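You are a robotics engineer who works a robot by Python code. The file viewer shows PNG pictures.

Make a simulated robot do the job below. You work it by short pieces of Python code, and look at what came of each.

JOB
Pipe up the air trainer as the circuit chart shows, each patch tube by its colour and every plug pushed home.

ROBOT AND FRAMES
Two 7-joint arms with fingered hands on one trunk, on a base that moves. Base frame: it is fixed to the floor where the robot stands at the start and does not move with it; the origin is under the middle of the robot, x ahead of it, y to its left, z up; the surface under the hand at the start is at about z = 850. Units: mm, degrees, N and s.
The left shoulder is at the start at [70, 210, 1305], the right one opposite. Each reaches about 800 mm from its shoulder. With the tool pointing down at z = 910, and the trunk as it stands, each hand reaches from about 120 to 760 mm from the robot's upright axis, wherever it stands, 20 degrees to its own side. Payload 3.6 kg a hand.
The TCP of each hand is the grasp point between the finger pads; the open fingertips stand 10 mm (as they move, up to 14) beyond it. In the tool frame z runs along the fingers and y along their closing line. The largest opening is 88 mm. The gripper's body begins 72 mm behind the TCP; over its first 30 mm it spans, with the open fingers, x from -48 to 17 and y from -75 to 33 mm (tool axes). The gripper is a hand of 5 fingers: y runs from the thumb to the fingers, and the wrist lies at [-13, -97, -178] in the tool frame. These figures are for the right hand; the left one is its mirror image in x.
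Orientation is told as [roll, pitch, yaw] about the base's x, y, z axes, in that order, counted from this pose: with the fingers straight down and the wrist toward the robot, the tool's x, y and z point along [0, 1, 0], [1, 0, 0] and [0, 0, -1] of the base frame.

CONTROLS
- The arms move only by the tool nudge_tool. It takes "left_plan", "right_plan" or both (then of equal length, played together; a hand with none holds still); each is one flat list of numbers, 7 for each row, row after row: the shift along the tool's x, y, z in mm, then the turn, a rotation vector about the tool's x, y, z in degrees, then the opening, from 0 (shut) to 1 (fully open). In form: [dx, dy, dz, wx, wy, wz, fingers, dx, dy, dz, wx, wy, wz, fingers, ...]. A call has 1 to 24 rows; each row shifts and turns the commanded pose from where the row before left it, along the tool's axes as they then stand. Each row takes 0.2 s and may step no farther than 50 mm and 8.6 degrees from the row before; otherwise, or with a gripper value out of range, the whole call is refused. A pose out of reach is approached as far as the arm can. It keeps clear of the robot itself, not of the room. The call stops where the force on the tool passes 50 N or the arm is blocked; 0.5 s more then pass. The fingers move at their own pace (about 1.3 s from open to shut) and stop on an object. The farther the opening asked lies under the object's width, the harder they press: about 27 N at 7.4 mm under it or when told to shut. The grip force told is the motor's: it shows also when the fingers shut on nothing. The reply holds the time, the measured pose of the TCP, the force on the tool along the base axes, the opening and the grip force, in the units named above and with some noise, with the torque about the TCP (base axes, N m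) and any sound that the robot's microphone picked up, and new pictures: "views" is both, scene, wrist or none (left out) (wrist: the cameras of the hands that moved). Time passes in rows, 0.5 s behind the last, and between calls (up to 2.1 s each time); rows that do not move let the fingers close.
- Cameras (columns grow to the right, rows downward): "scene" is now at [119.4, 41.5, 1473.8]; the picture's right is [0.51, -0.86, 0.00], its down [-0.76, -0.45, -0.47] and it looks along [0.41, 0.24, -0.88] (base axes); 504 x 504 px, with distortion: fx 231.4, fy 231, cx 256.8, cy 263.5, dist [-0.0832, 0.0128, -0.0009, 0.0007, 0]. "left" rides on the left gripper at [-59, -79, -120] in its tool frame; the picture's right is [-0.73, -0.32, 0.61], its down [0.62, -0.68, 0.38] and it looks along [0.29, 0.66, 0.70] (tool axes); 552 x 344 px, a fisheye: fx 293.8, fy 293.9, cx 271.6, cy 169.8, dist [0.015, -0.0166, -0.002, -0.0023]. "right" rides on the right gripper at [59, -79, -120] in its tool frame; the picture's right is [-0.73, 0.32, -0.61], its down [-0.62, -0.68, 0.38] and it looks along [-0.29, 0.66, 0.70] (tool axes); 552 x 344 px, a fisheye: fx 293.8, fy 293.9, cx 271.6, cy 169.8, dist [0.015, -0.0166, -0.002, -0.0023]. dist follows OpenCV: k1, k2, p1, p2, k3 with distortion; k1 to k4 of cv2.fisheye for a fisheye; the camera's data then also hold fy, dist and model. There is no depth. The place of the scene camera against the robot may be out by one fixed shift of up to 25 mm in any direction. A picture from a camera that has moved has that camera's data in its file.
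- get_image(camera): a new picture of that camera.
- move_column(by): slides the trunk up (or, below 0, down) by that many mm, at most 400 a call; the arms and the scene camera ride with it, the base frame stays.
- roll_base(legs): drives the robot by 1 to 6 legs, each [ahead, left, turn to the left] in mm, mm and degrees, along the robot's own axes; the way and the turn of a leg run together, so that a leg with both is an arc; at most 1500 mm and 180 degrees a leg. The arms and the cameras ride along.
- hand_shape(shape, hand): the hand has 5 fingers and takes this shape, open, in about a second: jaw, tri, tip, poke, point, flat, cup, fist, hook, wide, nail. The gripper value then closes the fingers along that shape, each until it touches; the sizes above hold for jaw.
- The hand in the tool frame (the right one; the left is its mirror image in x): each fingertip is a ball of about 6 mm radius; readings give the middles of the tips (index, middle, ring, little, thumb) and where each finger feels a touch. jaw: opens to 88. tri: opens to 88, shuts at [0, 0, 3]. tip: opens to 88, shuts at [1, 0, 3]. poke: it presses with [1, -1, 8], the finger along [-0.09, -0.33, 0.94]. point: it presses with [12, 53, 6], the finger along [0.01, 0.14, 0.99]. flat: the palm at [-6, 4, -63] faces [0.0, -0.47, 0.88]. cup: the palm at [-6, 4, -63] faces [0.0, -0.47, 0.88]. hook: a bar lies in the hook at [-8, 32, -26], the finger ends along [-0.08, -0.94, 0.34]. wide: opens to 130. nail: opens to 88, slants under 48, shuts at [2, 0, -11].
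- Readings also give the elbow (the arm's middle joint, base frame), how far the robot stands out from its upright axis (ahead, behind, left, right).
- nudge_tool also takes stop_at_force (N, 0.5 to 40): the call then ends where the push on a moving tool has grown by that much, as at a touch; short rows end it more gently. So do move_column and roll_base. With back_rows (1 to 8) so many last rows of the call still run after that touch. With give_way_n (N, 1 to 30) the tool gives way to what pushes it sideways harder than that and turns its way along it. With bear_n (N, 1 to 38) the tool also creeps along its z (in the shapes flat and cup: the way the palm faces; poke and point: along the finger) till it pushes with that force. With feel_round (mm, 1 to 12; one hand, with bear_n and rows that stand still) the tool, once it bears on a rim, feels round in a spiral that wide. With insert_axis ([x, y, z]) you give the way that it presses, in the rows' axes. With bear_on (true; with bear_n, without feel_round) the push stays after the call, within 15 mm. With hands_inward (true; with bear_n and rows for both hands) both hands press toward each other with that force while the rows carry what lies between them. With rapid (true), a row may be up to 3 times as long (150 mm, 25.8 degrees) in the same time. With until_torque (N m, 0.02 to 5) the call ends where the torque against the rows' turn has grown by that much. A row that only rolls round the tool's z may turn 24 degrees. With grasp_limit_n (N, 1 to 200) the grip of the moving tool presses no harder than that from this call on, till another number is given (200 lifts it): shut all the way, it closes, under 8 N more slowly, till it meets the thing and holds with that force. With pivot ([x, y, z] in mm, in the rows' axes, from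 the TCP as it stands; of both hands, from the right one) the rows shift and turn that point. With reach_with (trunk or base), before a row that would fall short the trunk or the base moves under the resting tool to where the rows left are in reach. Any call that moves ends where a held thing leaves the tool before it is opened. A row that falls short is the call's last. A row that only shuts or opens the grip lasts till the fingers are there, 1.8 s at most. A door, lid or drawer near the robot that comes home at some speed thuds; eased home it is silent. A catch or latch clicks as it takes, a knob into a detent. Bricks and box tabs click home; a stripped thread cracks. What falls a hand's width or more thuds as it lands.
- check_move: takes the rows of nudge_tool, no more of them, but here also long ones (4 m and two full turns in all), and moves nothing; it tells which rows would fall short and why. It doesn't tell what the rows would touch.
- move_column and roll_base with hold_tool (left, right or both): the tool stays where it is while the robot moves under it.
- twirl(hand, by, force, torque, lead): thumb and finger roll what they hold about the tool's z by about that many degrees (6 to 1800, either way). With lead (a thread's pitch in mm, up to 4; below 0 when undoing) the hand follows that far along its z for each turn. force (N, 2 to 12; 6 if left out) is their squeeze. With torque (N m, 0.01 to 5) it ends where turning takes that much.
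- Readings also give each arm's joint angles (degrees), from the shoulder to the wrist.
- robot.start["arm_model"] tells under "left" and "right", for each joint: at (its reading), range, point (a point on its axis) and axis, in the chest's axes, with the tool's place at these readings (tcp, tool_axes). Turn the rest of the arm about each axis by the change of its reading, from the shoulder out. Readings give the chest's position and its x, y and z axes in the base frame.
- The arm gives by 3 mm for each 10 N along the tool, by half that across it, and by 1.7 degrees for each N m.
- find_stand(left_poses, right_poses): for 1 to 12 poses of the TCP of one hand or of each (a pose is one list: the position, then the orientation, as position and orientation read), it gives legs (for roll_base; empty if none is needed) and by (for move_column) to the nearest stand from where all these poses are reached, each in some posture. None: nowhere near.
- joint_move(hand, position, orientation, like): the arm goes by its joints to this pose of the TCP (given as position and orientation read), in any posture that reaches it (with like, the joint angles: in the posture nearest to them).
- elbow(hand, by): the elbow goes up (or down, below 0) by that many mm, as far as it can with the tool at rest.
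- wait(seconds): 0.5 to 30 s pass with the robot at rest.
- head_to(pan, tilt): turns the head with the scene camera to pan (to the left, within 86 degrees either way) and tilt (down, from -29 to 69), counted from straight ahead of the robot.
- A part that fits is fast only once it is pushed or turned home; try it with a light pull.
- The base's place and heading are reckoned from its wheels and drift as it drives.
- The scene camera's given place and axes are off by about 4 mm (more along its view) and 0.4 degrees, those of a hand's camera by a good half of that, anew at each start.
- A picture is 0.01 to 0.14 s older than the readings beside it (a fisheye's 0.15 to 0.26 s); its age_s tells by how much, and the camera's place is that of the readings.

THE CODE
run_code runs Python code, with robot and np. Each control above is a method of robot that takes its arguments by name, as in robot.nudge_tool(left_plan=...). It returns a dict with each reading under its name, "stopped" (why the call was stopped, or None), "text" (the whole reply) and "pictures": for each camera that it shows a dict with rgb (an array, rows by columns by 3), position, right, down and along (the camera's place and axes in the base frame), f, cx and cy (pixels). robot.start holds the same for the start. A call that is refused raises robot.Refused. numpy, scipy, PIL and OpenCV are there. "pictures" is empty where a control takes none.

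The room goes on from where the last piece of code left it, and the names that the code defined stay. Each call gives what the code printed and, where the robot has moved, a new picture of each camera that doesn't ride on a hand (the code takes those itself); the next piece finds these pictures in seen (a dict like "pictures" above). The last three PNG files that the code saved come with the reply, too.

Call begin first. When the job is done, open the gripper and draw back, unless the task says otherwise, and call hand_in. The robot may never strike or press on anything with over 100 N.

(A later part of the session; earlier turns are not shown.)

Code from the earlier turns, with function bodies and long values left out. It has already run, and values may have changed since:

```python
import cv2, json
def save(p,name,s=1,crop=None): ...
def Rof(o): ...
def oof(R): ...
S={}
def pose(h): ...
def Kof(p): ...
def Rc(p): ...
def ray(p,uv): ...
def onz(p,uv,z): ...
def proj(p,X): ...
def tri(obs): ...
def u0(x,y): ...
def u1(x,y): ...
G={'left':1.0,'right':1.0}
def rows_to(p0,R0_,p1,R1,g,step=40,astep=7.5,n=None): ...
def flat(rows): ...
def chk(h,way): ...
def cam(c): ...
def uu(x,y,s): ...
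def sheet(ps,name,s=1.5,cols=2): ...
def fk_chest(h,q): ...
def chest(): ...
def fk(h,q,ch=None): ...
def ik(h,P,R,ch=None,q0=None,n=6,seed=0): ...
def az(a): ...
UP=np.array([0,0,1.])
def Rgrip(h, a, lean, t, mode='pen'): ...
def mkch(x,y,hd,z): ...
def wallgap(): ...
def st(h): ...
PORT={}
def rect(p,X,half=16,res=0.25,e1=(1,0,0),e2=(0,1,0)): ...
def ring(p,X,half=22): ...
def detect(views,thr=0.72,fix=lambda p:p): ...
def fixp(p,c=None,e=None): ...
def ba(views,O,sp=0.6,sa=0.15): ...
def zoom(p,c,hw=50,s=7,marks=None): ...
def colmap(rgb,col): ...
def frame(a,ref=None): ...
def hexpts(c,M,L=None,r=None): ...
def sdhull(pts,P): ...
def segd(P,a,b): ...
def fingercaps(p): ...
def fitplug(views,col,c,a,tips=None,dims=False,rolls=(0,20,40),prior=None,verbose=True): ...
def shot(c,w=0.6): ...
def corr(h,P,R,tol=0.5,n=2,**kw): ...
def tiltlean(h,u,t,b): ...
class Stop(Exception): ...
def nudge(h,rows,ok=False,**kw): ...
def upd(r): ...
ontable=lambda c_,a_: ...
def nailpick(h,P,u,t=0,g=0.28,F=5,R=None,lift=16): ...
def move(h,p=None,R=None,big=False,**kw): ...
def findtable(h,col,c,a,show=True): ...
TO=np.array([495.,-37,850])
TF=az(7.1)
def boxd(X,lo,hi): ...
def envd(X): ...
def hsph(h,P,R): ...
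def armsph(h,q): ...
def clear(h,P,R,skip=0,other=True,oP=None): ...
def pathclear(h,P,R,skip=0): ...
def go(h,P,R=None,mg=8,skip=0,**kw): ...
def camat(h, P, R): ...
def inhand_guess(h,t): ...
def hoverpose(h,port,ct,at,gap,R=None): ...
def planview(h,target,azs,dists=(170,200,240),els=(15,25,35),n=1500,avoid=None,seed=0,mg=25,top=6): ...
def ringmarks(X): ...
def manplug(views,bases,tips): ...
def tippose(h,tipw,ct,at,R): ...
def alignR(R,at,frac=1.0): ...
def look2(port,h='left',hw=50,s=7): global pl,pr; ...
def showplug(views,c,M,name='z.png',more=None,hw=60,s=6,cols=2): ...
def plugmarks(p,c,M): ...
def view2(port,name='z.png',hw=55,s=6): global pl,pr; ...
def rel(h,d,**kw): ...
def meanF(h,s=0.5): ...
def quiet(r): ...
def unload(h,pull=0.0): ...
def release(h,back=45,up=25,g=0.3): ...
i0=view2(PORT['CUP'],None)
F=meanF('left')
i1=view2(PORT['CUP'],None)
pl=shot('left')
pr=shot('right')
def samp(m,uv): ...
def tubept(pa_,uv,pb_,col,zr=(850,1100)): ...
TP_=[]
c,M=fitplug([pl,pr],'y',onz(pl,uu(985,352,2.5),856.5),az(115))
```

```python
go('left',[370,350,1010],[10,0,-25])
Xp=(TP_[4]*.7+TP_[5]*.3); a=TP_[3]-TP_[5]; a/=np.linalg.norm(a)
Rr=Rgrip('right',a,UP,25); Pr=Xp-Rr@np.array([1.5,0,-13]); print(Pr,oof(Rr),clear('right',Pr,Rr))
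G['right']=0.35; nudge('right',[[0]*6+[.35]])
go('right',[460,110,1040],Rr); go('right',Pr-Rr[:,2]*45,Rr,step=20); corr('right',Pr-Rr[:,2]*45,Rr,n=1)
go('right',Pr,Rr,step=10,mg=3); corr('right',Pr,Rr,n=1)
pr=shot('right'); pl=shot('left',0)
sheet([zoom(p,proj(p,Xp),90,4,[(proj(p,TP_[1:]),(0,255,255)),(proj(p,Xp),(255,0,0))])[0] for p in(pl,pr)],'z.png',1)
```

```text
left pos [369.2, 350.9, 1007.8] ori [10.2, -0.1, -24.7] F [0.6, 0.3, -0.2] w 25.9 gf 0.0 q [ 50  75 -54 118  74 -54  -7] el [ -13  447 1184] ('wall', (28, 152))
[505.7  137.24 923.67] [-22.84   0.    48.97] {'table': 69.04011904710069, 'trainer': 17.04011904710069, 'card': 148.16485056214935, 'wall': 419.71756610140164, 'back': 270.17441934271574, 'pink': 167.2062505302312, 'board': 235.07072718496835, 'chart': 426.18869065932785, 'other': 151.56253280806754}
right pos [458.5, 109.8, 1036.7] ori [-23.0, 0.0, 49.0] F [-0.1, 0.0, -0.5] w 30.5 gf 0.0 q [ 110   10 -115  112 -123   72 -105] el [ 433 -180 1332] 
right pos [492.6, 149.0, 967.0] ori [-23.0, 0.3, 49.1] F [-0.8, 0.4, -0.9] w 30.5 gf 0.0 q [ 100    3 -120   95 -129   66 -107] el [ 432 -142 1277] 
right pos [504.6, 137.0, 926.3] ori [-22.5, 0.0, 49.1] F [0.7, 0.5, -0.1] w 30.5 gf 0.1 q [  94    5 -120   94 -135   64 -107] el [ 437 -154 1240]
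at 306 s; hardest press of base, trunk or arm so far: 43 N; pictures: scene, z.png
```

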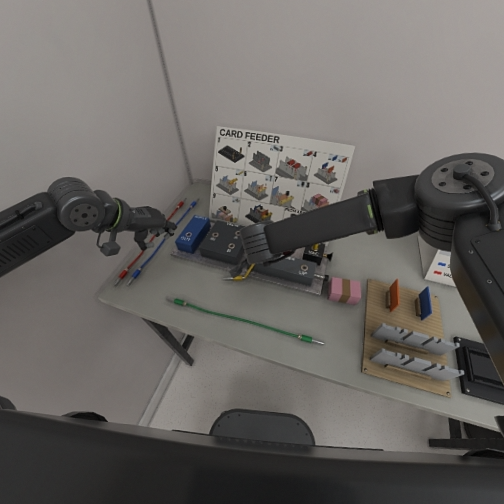

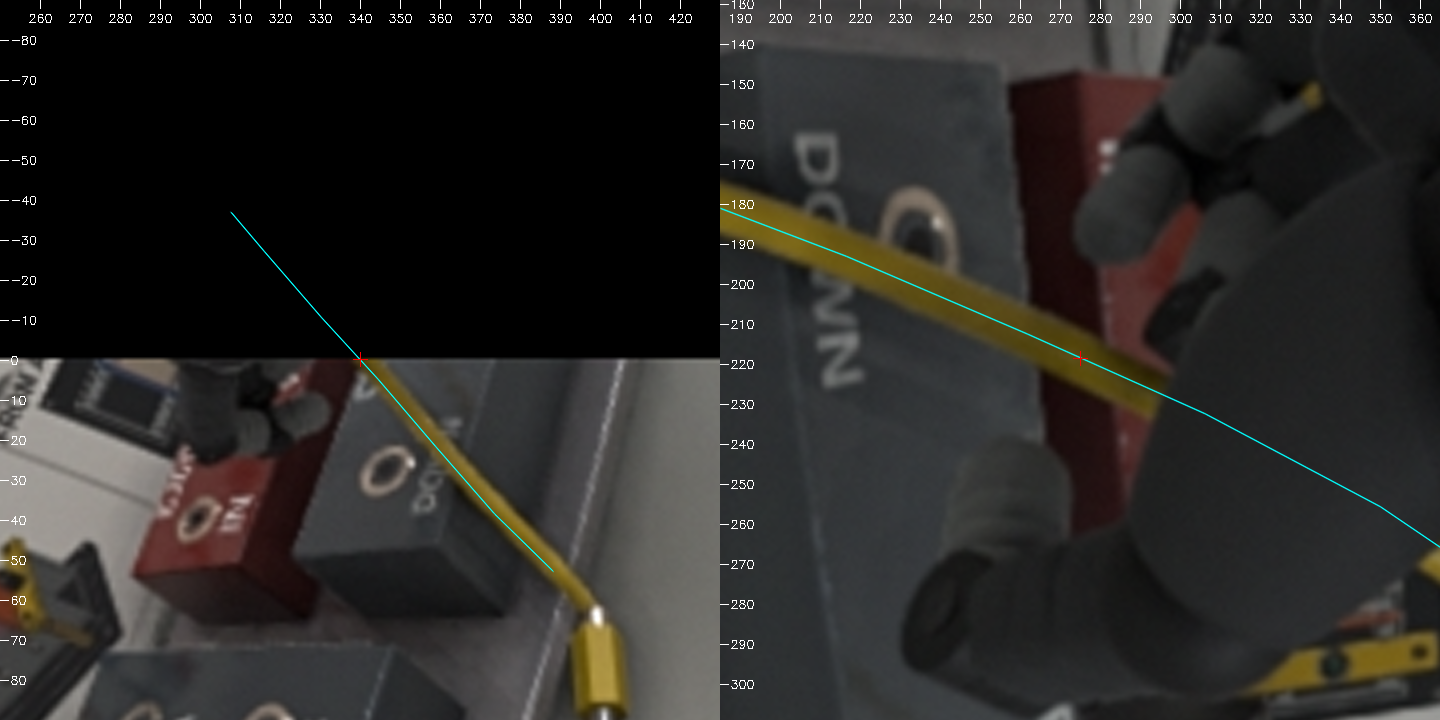

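```python
G['right']=0; nudge('right',[[0]*6+[0]]*3,grasp_limit_n=5); st('right'); print(S['right_fingertips'],S.get('right_touch'))
go('right',Pr+[-15,0,35],Rr,step=8); print(S.get('right_touch'))
go('right',[480,115,995],[-8,0,45],step=8,astep=3); print(S.get('right_touch'))
pr=shot('right',2); save(pr,'r.png',2.5)
```

```text
right pos [506.2, 138.6, 922.9] ori [-22.6, 0.0, 49.0] F [0.1, -0.5, -0.5] w 0.0 gf 5.2 q [  94    5 -121   93 -135   64 -107] el [ 438 -153 1239] 
[[3.8, 4.3, -10.0], [-7.4, -2.7, -43.3], [-20.8, -5.7, -50.6], [-30.6, -6.4, -54.6], [1.5, -10.6, -11.2]] None
right pos [490.7, 136.1, 958.8] ori [-23.2, -0.1, 49.0] F [0.2, -0.4, 0.3] w 0.0 gf 4.8 q [  98    6 -118   98 -132   68 -107] el [ 439 -152 1265] 
None
right pos [481.2, 113.0, 994.5] ori [-7.7, -0.2, 44.9] F [0.3, 0.2, 0.3] w 0.0 gf 5.3 q [ 100   18 -112  107 -127   62 -103] el [ 452 -218 1277] 
None
at 316 s; hardest press of base, trunk or arm so far: 43 N; pictures: scene, r.png
```

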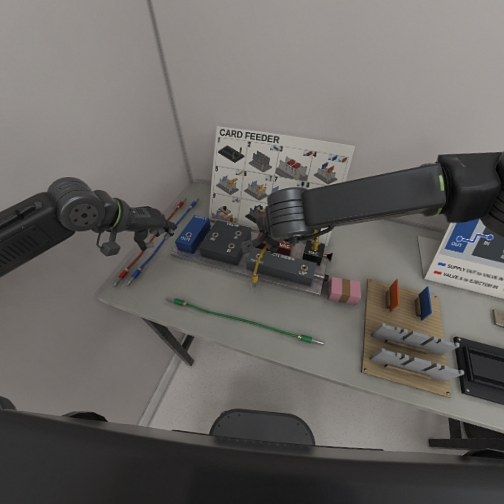

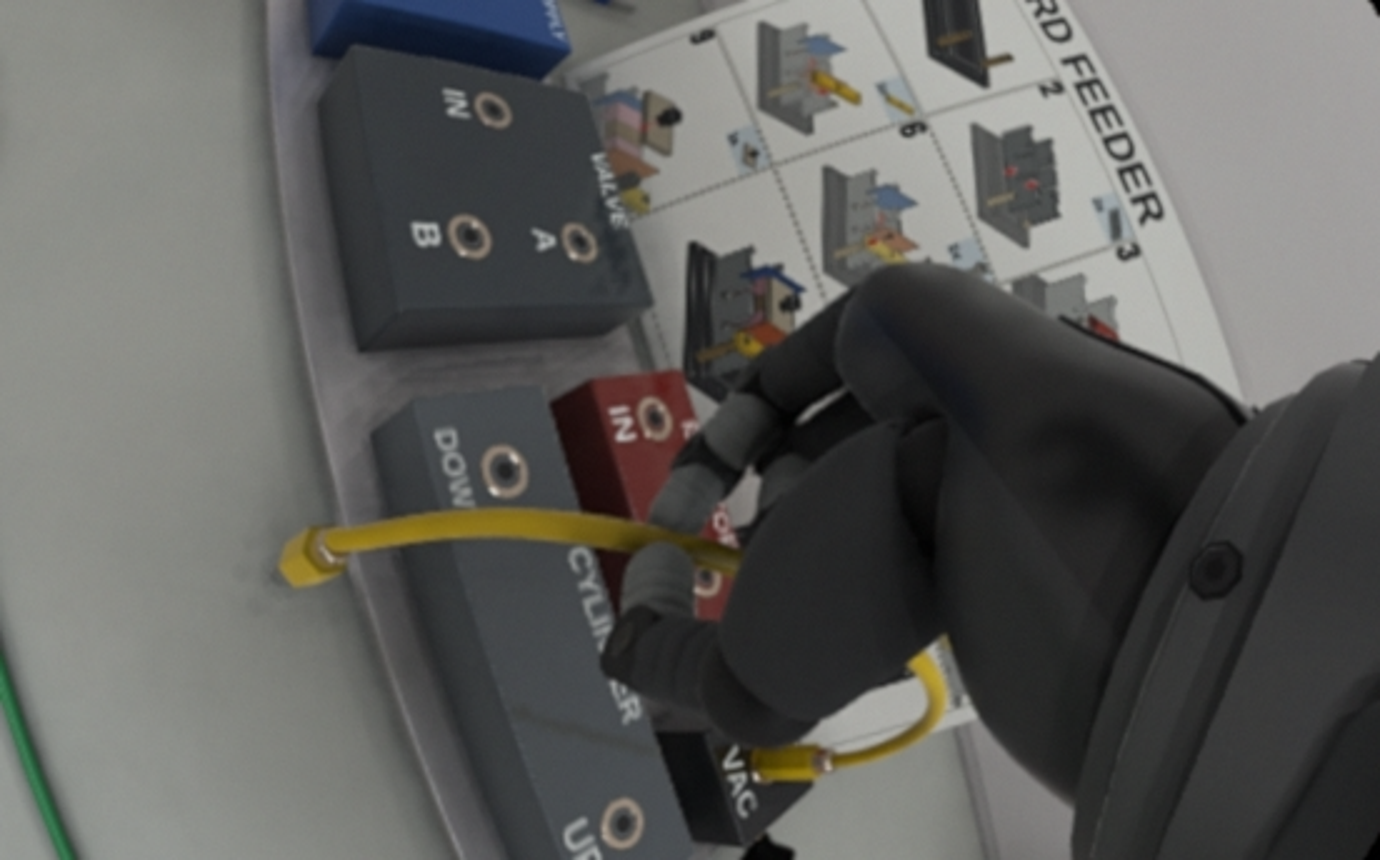

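```python
go('right',[490,125,1030],[-8,0,45],step=8)
pr=shot('right',2); sc=cam('scene'); save(sc,'s.png',6,(190,180,350,320))
Ri=Rgrip('left',-UP,az(195),28); print(oof(Ri))
G['left']=0.36; nudge('left',[[0]*6+[.36]])
go('left',[370,260,960],Ri,mg=15)
pl=shot('left'); pr=shot('right',0); sheet([pl,pr],'q.png',2,1)
```

```text
right pos [490.4, 125.7, 1028.5] ori [-8.3, 0.1, 44.8] F [0.2, 1.0, -0.6] w 0.0 gf 4.5 q [ 104   17 -110  104 -121   63 -108] el [ 444 -214 1293] 
[ 62.   0. -75.]
left pos [371.3, 257.4, 960.8] ori [61.9, -0.1, -75.0] F [-0.2, 0.0, -0.2] w 31.2 gf 0.0 q [ 23  77 -56 128  13  -8 -24] el [ -49  433 1156] ('wall', (37, 204))
at 323 s; hardest press of base, trunk or arm so far: 43 N; pictures: scene, s.png, q.png
```

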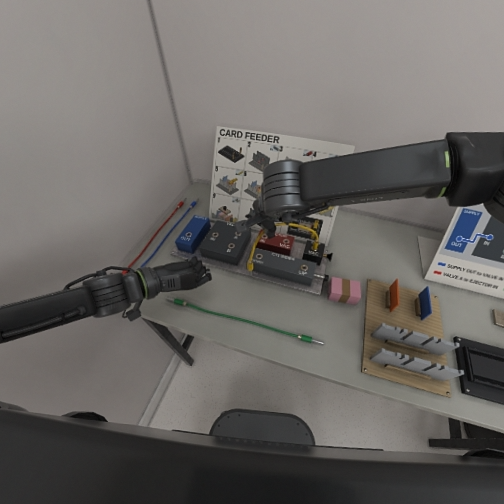

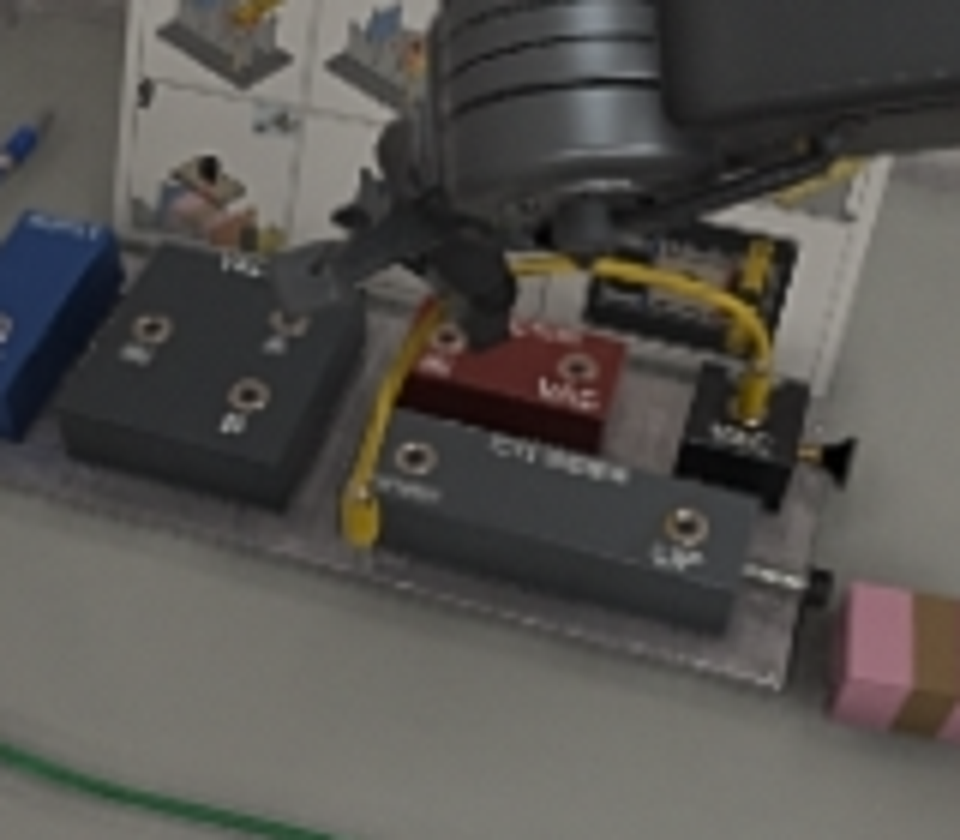

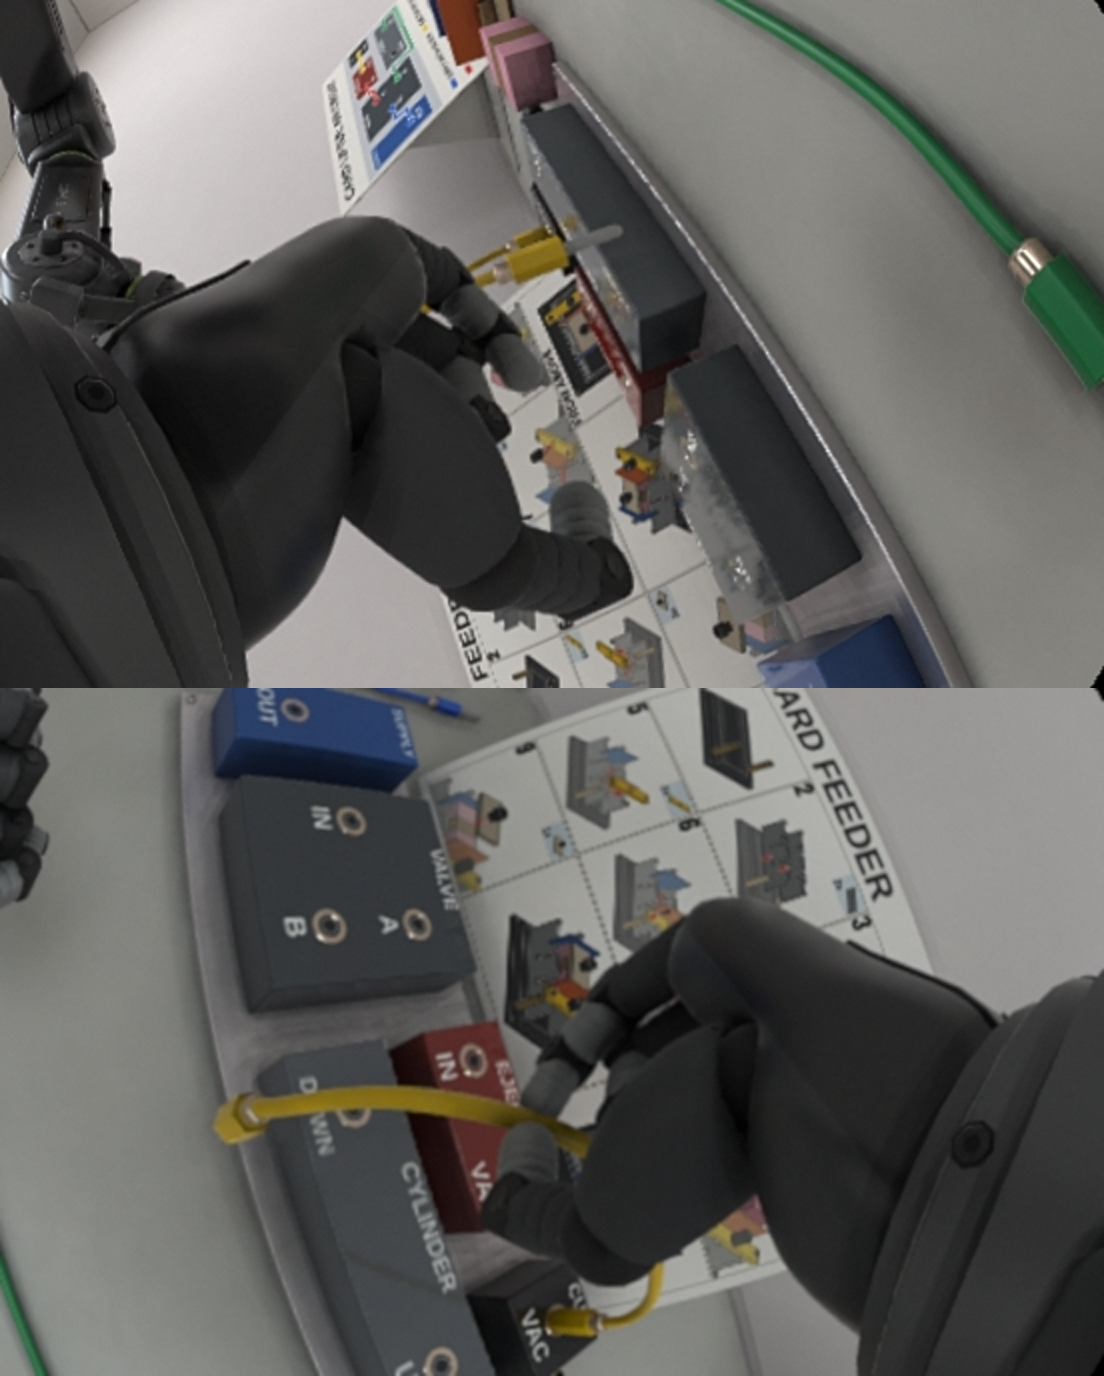

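```python
X,e=tri([(pl,uu(537,257,2)),(pr,uu(234,1119-688,2))]); print(X,e)
hang=lambda c_,a_:(a_+UP)*30
c,M=fitplug([pl,pr],'y',X,-UP,prior=hang)
tp=np.array(S['left_fingertips']); mid=(tp[0]+tp[4])/2
Ri=Rgrip('left',-UP,az(200),26)
Pg=c+UP*2-Ri@mid; print(Pg,clear('left',Pg,Ri))
go('left',Pg+az(200)*40,Ri,step=20); corr('left',Pg+az(200)*40,Ri,n=1)
pl=shot('left'); pr=shot('right',0)
c,M=fitplug([pl,pr],'y',c,-UP,prior=hang); showplug([pl,pr],c,M,hw=70,s=5)
```

```text
[443.25 151.59 938.45] [0.6, 0.6]
fit cost 0.0192 c [444.53 150.99 938.9 ] a [ 0.06  0.02 -1.  ] az 15.8 el -86.5 dims [26.    6.94]
[453.93 154.84 936.73] {'table': 59.304897183414255, 'trainer': 39.19923909210231, 'card': 203.7543507291237, 'wall': 327.3575804335101, 'back': 347.04932915248673, 'pink': 177.52692563866435, 'board': 243.5772226025656, 'chart': 470.69905516259007, 'other': 52.30398945053078}
left pos [413.1, 141.5, 936.2] ori [63.9, 0.2, -70.1] F [-0.2, 0.9, -0.8] w 31.2 gf 0.1 q [ 20  49 -58 129  -3 -34 -26] el [  14  371 1034] ('wall', (108, 341))
fit cost 0.0059 c [444.66 150.43 939.43] a [ 0.07 -0.   -1.  ] az -3.4 el -86.3 dims [26.    6.94]
model base px [309.3 236.1] tip px [352.  216.3]
model base px [114.5 219.7] tip px [107.5 225. ]
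at 328 s; hardest press of base, trunk or arm so far: 43 N; pictures: scene, z.png
```

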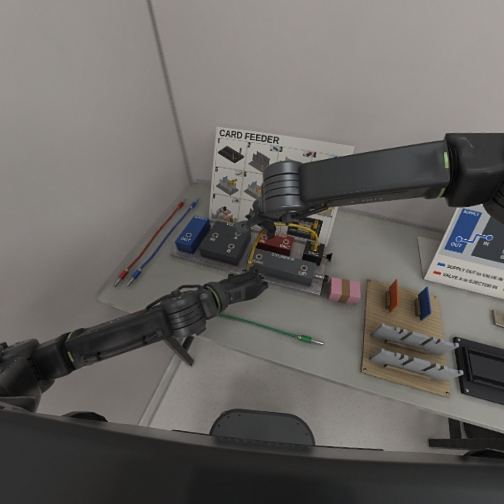

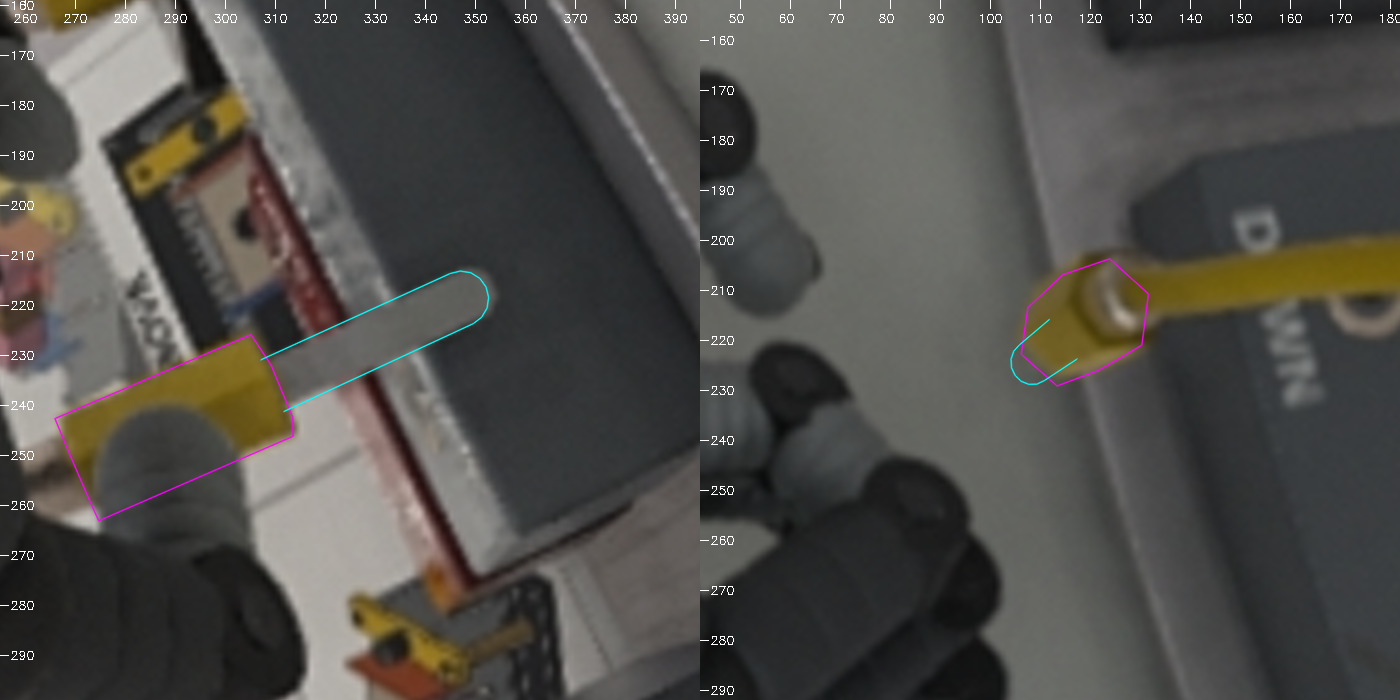

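```python
Pg=c+UP*2-Ri@mid
move('left',Pg,Ri,step=8); corr('left',Pg,Ri,tol=0.7)
pl=shot('left',1); pr=shot('right',0); i0=[zoom(p,proj(p,c),55,5)[0] for p in(pl,pr)]
G['left']=0; nudge('left',[[0]*6+[0]]*3,grasp_limit_n=7); st('left'); print(S['left_fingertips'],S.get('left_touch'))
pl=shot('left',1); pr=shot('right',0); i1=[zoom(p,proj(p,c),55,5)[0] for p in(pl,pr)]
sheet(i0+i1,'z.png',1)
```

```text
left pos [456.1, 153.3, 940.6] ori [64.4, 0.0, -70.3] F [0.1, -0.6, 1.0] w 31.2 gf 0.1 q [ 27  46 -59 121   3 -32 -28] el [  45  373 1037] ('wall', (109, 334))
left pos [454.1, 152.4, 937.5] ori [64.1, 0.0, -69.7] F [-0.2, 0.6, 0.8] w 8.0 gf 6.9 q [ 26  46 -59 122   2 -32 -28] el [  41  370 1034] ('wall', (111, 336))
[[-4.4, 7.5, -10.3], [7.5, -2.8, -46.5], [19.8, -4.4, -50.9], [29.7, -7.4, -56.3], [-1.5, -12.9, -12.3]] [[-1.9, 3.5, -9.4], None, None, None, [-3.1, -9.6, -11.9]]
at 337 s; hardest press of base, trunk or arm so far: 43 N; pictures: scene, z.png
```

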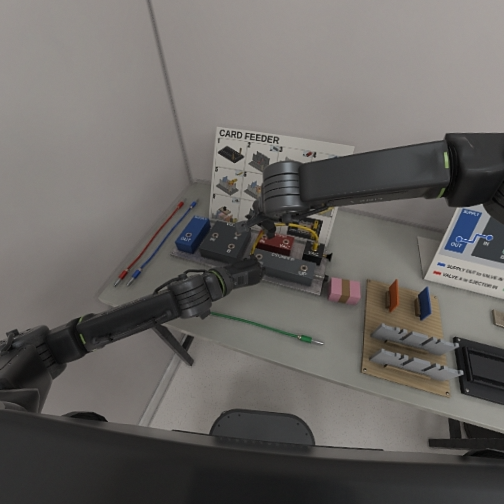

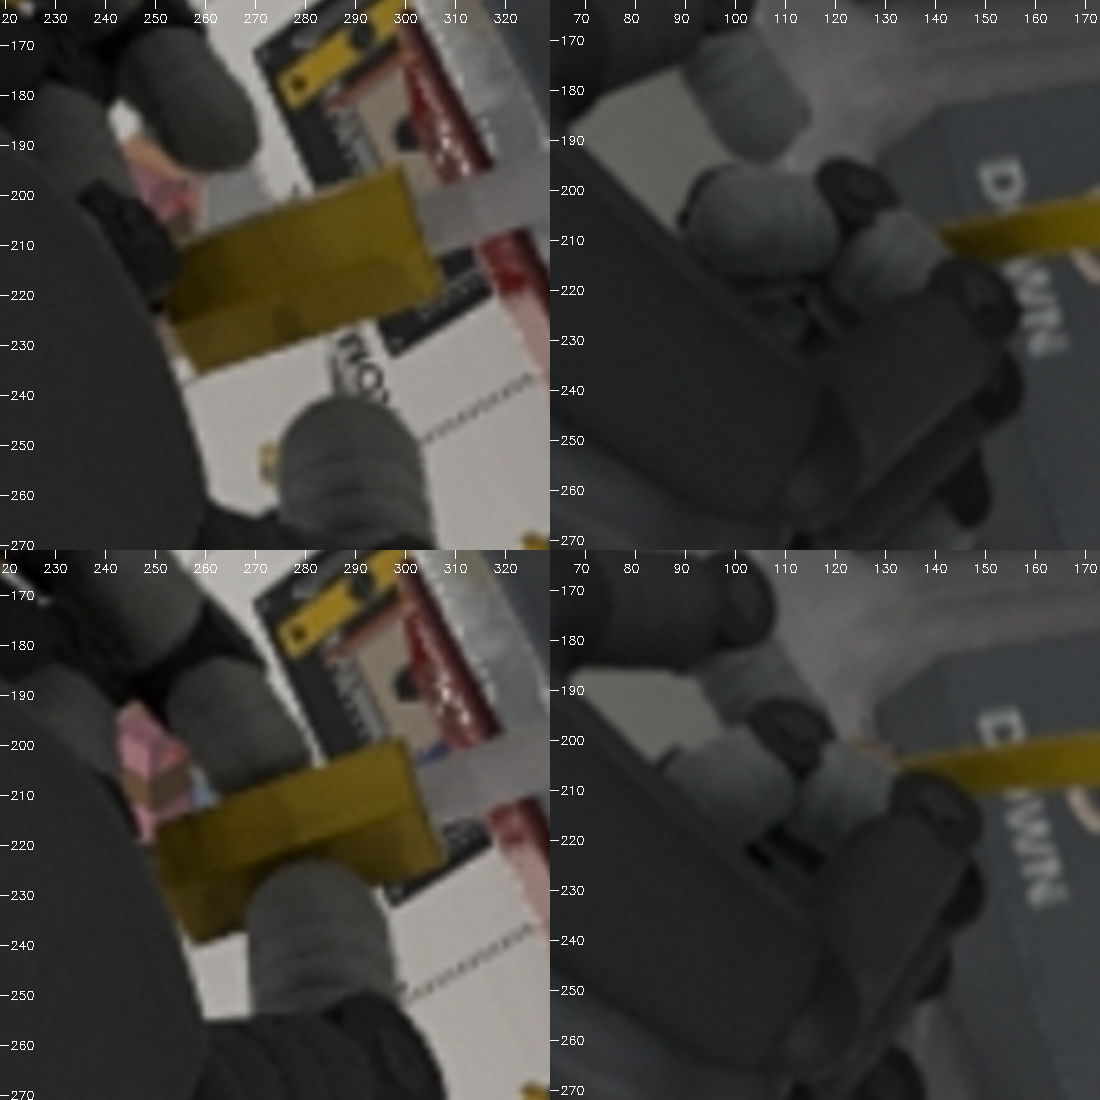

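```python
G['right']=0.4; nudge('right',[[0]*6+[.4]]); move('right',d=[0,0,45],step=10)
go('right',[500,-90,1070],[-10,0,55])
G['right']=0.15; nudge('right',[[0]*6+[.15]])
ct,at=inhand_guess('left',26); ct=ct+at*0.5
P,R=hoverpose('left',PORT['EVAC'],ct,at,12); print(P,oof(R))
go('left',[470,145,P[2]+6],R,step=10); go('left',P+[0,0,6],R,step=12); move('left',P,R)
print(S.get('left_touch'))
VW=planview('right',PORT['EVAC']+[0,0,20],(248,266),dists=(190,250),els=(14,28),mg=40,n=3000)
```

```text
right pos [490.1, 125.1, 1075.5] ori [-8.3, 0.0, 44.8] F [-0.1, -0.9, 0.7] w 34.7 gf 0.1 q [ 108   18 -106  104 -115   66 -112] el [ 440 -221 1318] 
right pos [500.5, -88.9, 1068.8] ori [-10.1, 0.1, 55.3] F [0.0, -0.1, -1.0] w 34.7 gf 0.1 q [ 114   62 -114  132 -115   56 -139] el [ 384 -444 1288] 
[609.34 108.76 956.09] [ 64.    0.  -69.7]
left pos [468.8, 148.1, 960.4] ori [64.2, 0.0, -69.8] F [0.2, -0.4, -0.2] w 7.5 gf 7.5 q [ 31  44 -60 122   7 -36 -29] el [  64  371 1038] ('wall', (113, 345))
left pos [610.7, 106.4, 963.8] ori [63.7, 0.1, -69.7] F [0.0, -0.6, -0.8] w 7.5 gf 6.7 q [ 49  23 -66  90  17 -31 -35] el [ 187  307 1052] ('wall', (192, 401))
left pos [611.1, 109.8, 955.3] ori [63.8, 0.0, -69.8] F [0.6, -0.5, 0.0] w 7.5 gf 6.6 q [ 48  23 -66  90  17 -30 -35] el [ 184  308 1047] ('wall', (191, 399))
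[[-2.1, 4.2, -9.5], None, None, None, [-2.4, -9.5, -11.3]]
0 [661.   6. 956.] [-13. -30.  62.] (249, 26, 200) clear 49 arm 87 jm 14 [  55.   46.  -71.   91. -150.   19. -153.]
1 [658.  32. 969.] [ -7. -39.  63.] (249, 27, 192) clear 49 arm 75 jm 18 [  54.   44.  -71.   87. -146.    7. -153.]
2 [668.   4. 969.] [-18. -39.  65.] (250, 22, 200) clear 46 arm 54 jm 7 [  41.   43.  -53.   91. -157.   13. -160.]
3 [671.  21. 970.] [-33. -34.  88.] (256, 19, 200) clear 45 arm 80 jm 9 [  61.   45.  -81.   85. -155.   -1. -163.]
4 [676.   6. 967.] [-15. -33.  65.] (254, 26, 202) clear 47 arm 91 jm 16 [  59.   46.  -76.   88. -148.   12. -154.]
5 [661.  17. 961.] [ -8. -39.  64.] (252, 23, 202) clear 43 arm 71 jm 19 [  56.   46.  -76.   86. -145.    2. -153.]
at 350 s; hardest press of base, trunk or arm so far: 43 N; pictures: scene
```

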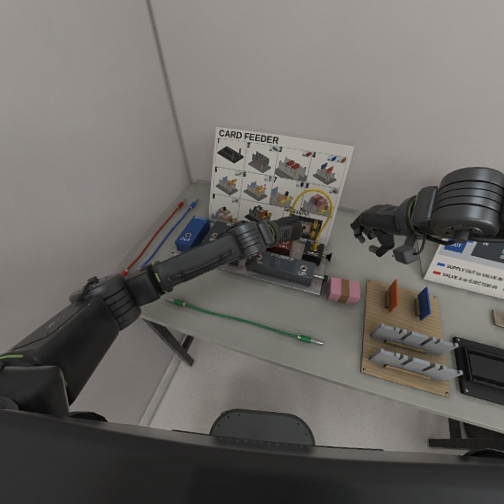

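```python
Pv,Rv=np.array([655.,-55,975]),Rof([-15,-30,66]); print(clear('right',Pv,Rv),proj(camat('right',Pv,Rv),PORT['EVAC']))
go('right',Pv,Rv,step=25)
look2(PORT['EVAC'],hw=60,s=6); save(pr,'r.png',2)
```

```text
{'table': 116.40335868223178, 'trainer': 90.76122353586958, 'card': 75.66195357992369, 'wall': 653.815505550539, 'back': 154.1951932737363, 'pink': 97.71624813681115, 'board': 48.5428202403591, 'chart': 92.64299144593448, 'other': 107.64476569858508} [102.63  81.21]
right pos [654.6, -56.4, 975.2] ori [-14.7, -29.7, 65.8] F [0.1, 0.1, 0.5] w 12.8 gf 0.1 q [  71   59  -93   98 -162    9 -132] el [ 393 -427 1171] 
model base px [305.3 206.6] tip px [358.7 182.2]
model base px [140.   50.4] tip px [115.7  72.9]
at 353 s; hardest press of base, trunk or arm so far: 43 N; pictures: scene, z.png, r.png
```

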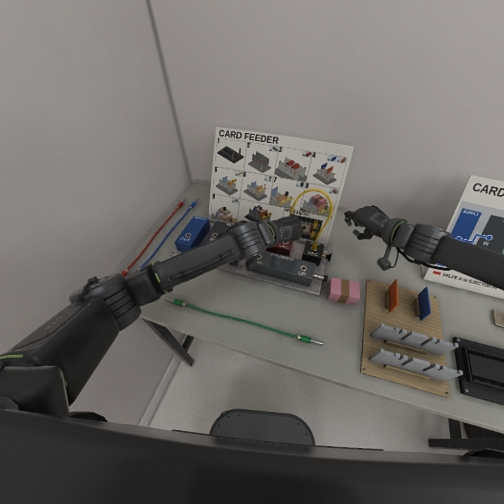

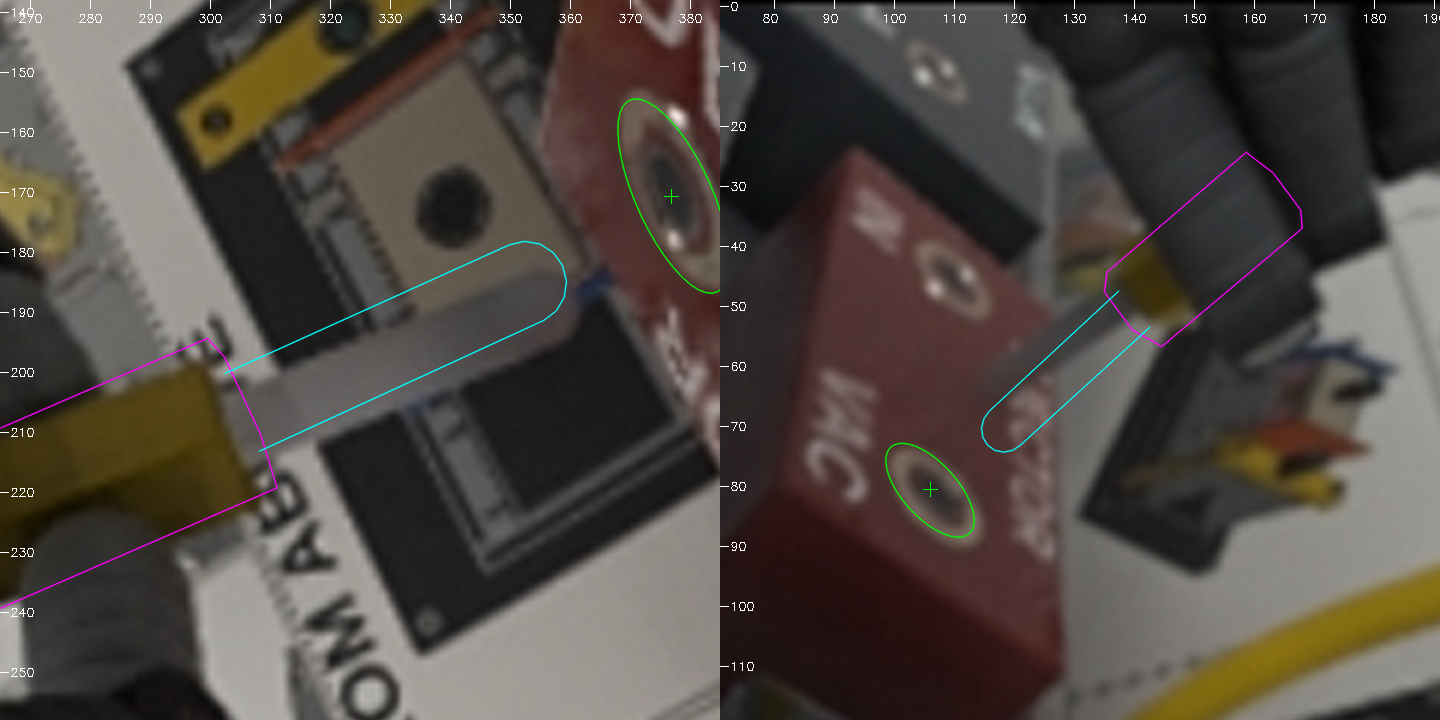

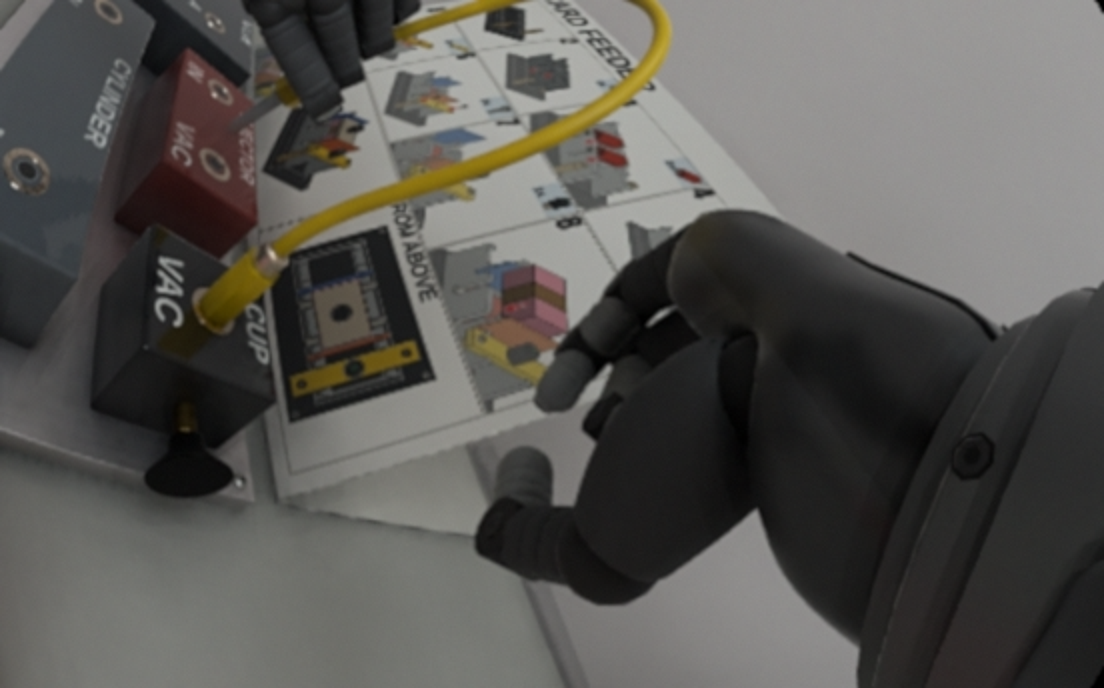

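```python
def setplug(h,bases,tips):
    global ct,at
    c,M=manplug([pl,pr],bases,tips); P,R=pose(h); ct,at=R.T@(c-P),R.T@M[:,2]; print('in tool',ct,at,'t=%.1f'%np.degrees(np.arcsin(at[2])))
def hover(h,port,gap=3,frac=1.0):
    R=alignR(pose(h)[1],at,frac); P=tippose(h,port+[0,0,gap],ct,at,R); print('hover',P,oof(R))
    move(h,P+[0,0,3],R,step=6,astep=4,quiet=True); move(h,P,R,quiet=True); corr(h,P,R,n=2); st(h)
setplug('left',[(305,208.5),(138,47.5)],[(361,187.5),(113.5,66.5)])
hover('left',PORT['EVAC'],3,0.8); look2(PORT['EVAC'],hw=45,s=8)
```

```text
base [596.63 109.64 943.1 ] [0.3, 0.3] tip [594.61 112.17 914.16] [0.1, 0.1] len 29.1 a [-0.07  0.09 -0.99] tilt 6.4
in tool [ -4.34  -3.45 -12.61] [-0.91 -0.1   0.41] t=24.1
hover [611.94 107.84 946.36] [ 65.32  -4.75 -69.77]
left pos [612.4, 108.2, 945.5] ori [65.0, -5.1, -69.3] F [0.8, 0.4, 0.0] w 7.8 gf 7.2 q [ 44  22 -63  88  12 -24 -34] el [ 174  298 1031] ('wall', (199, 393))
model base px [303.5 204.6] tip px [360.8 183.2]
model base px [131.6  57.3] tip px [108.   79.3]
at 357 s; hardest press of base, trunk or arm so far: 43 N; pictures: scene, z.png
```

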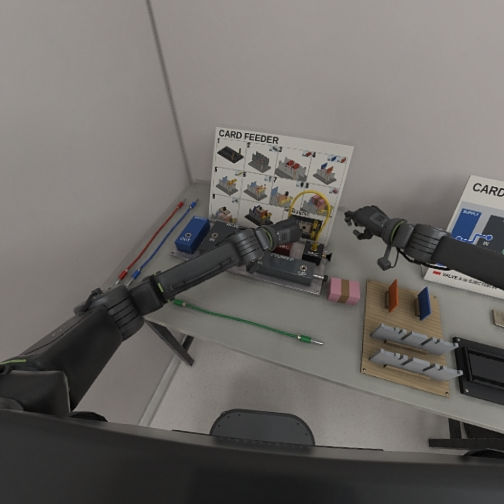

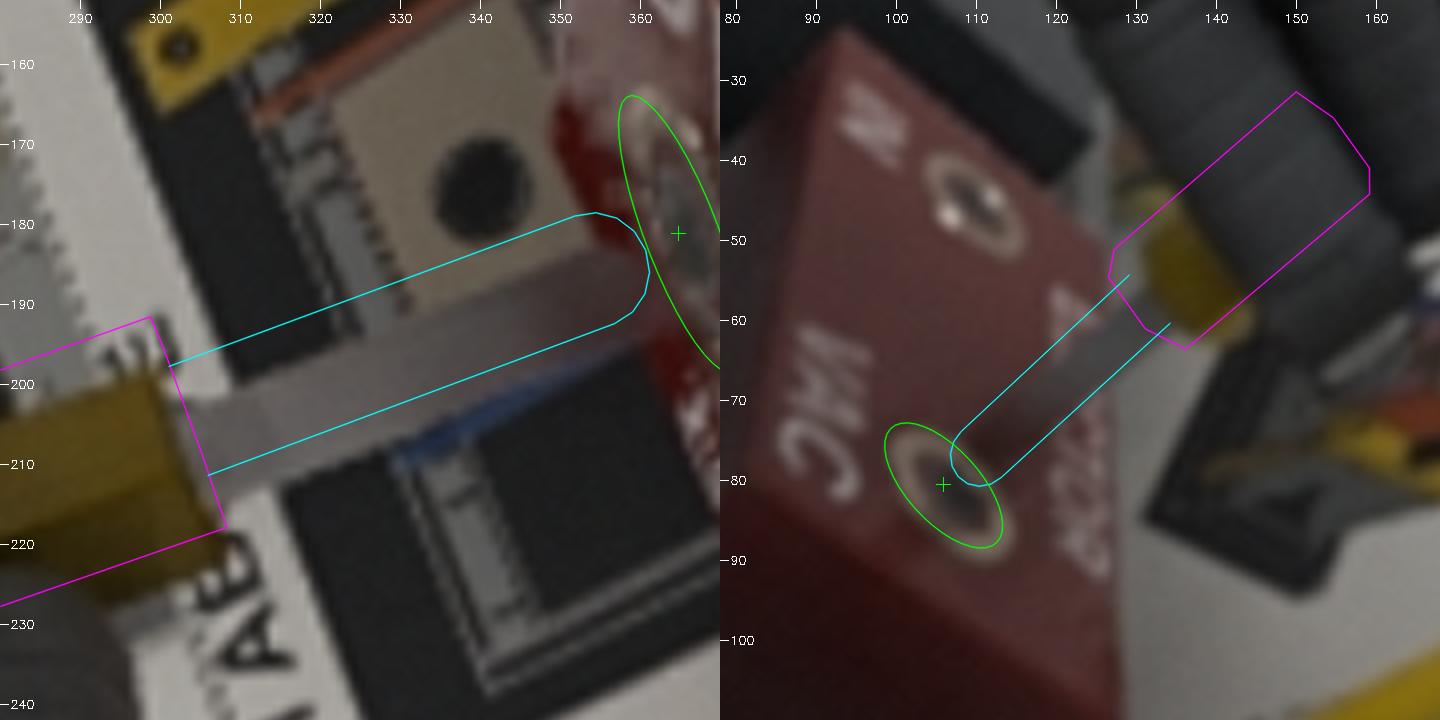

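```python
rel('left',[-0.3,-1.2,0])
def feed(h,port,mm,F=2.5):
    R=pose(h)[1]; n=int(np.ceil(mm/2)); r=nudge(h,[list(R.T@np.array([0,0,-mm/n]))+[0,0,0,G[h]]]*n,stop_at_force=F)
    P,R=pose(h); print('fed; tip depth %.1f'%(port[2]-(P+R@(ct+43*at))[2]),'F',meanF(h),'w',S[h+'_grip_width'],'stop' if r['stopped'] else '')
    return r
feed('left',PORT['EVAC'],17)
view2(PORT['EVAC']);
```

```text
>> stopped in row 9 (left hand): the force on the tool changed by as much as was asked
fed; tip depth 11.0 F [-1.41 -0.51  0.29] w 7.8 stop
at 361 s; hardest press of base, trunk or arm so far: 43 N; pictures: scene, z.png
```

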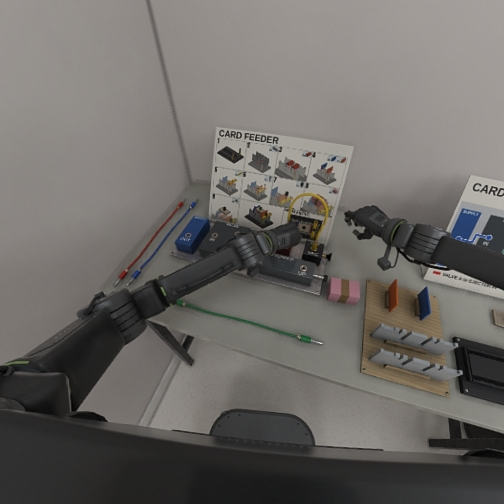

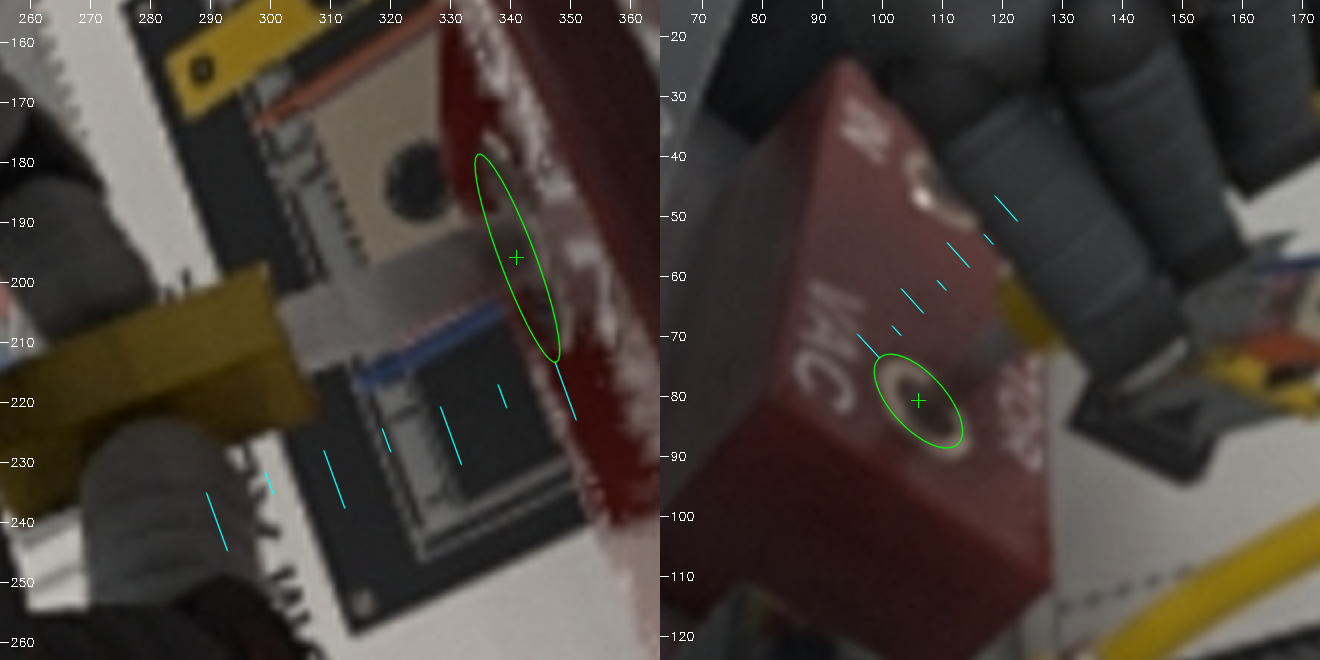

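```python
def pushhome(h,port,n=22,stepmm=2.0,Fmax=19):
    F=meanF(h); snapped=False; after=0; log=[]
    for k in range(n):
        r=rel(h,np.r_[np.clip(F[:2]*0.2,-1,1),-stepmm],stop_at_force=15); t=r['text']
        r2=upd(robot.wait(seconds=.5)); t+=r2['text']; F=np.array(S.get(h+'_mean force',S[h+'_contact_force']))
        log.append((round(S[h+'_position'][2],1),round(F[2],1)))
        if 'snap' in t: snapped=True; log.append('SNAP')
        if snapped: after+=1
        if F[2]>Fmax or r['stopped'] or after>2 or S[h+'_grip_width']<1 or (snapped and F[2]>14): break
        P,R=pose(h); tp=np.array(S[h+'_fingertips']); 
        if (P+R@((tp[0]+tp[4])/2))[2]<port[2]+9: log.append('low'); break
    print(log,'F',F,'w',S[h+'_grip_width'],S.get(h+'_touch')); return snapped
rel('left',[-1,0,-1])
nudge('left',[[0]*6+[0]]*3,grasp_limit_n=20); st('left')
pushhome('left',PORT['EVAC'])
view2(PORT['EVAC']);
```

```text
left pos [610.9, 108.2, 932.0] ori [65.1, -5.1, -69.3] F [0.2, -0.5, 0.6] w 7.0 gf 20.0 q [ 42  21 -62  86  11 -22 -34] el [ 172  291 1025] ('wall', (206, 394))
  >> heard: snap
[(930.1, np.float64(3.2)), (930.2, np.float64(5.0)), (926.8, np.float64(4.3)), (925.5, np.float64(4.2)), (922.5, np.float64(5.6)), (922.4, np.float64(7.7)), (920.1, np.float64(10.3)), (920.5, np.float64(12.9)), (917.8, np.float64(10.3)), (915.1, np.float64(10.4)), (913.6, np.float64(10.9)), (911.7, np.float64(10.2)), 'SNAP', (910.0, np.float64(12.4)), (909.5, np.float64(16.0))] F [-0.58  0.86 15.96] w 7.0 [[-3.1, 4.1, -9.5], None, None, None, [-2.7, -9.0, -10.0]]
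at 380 s; hardest press of base, trunk or arm so far: 43 N; pictures: scene, z.png
```

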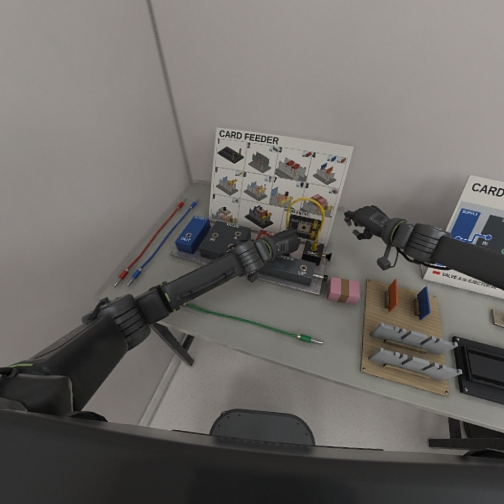

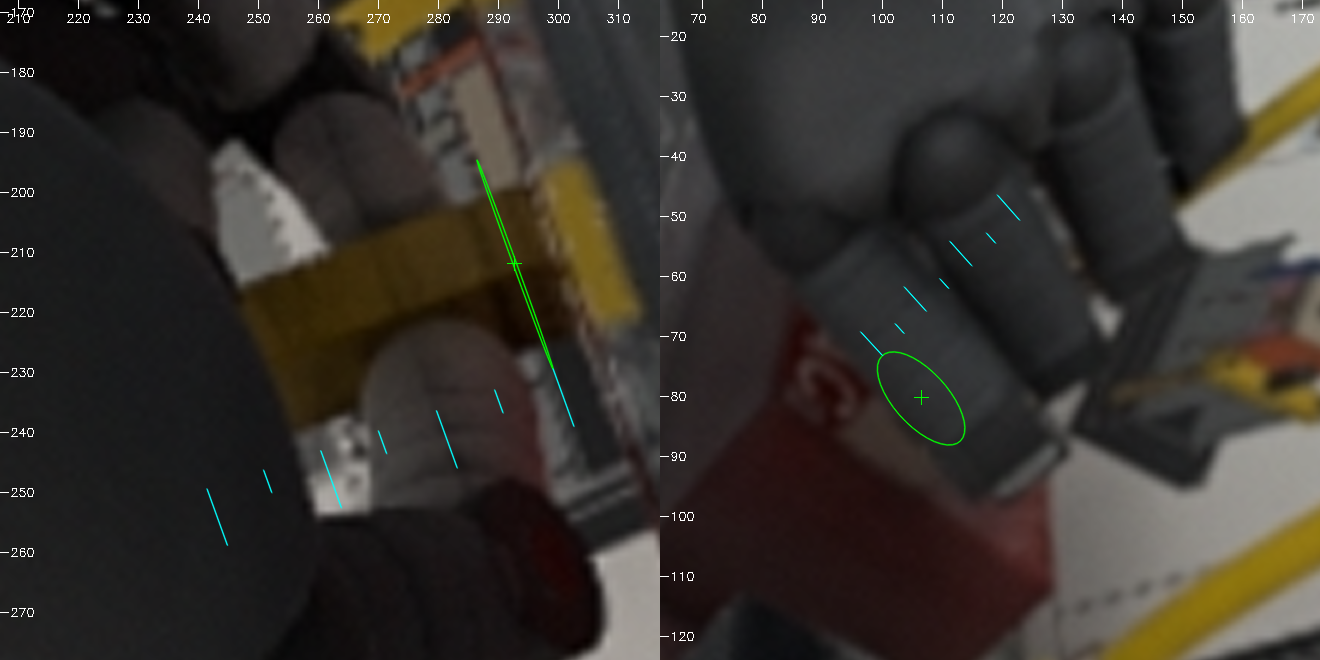

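```python
def finish(h,port):
    unload(h,4.5); F=meanF(h); rel(h,[0,0,F[2]*0.35]); release(h)
finish('left',PORT['EVAC'])
view2(PORT['EVAC']); save(pr,'r.png',2)
go('left',[450,220,1000],[30,0,-45])
```

```text
unloaded [610.7, 108.1, 913.8] [-1.24 -0.49 -4.3 ]
left pos [568.1, 95.1, 937.2] ori [65.1, -5.2, -69.4] F [0.8, -0.1, 0.4] w 26.3 gf 0.1 q [ 35  24 -60  98   6 -28 -32] el [ 136  300 1007] ('wall', (193, 401))
left pos [447.3, 219.2, 999.9] ori [30.4, 0.0, -45.3] F [-0.2, -0.6, -0.4] w 26.3 gf 0.1 q [ 41  46 -46 123  42 -68 -16] el [  88  387 1074] ('wall', (100, 301))
at 391 s; hardest press of base, trunk or arm so far: 43 N; pictures: scene, z.png, r.png
```

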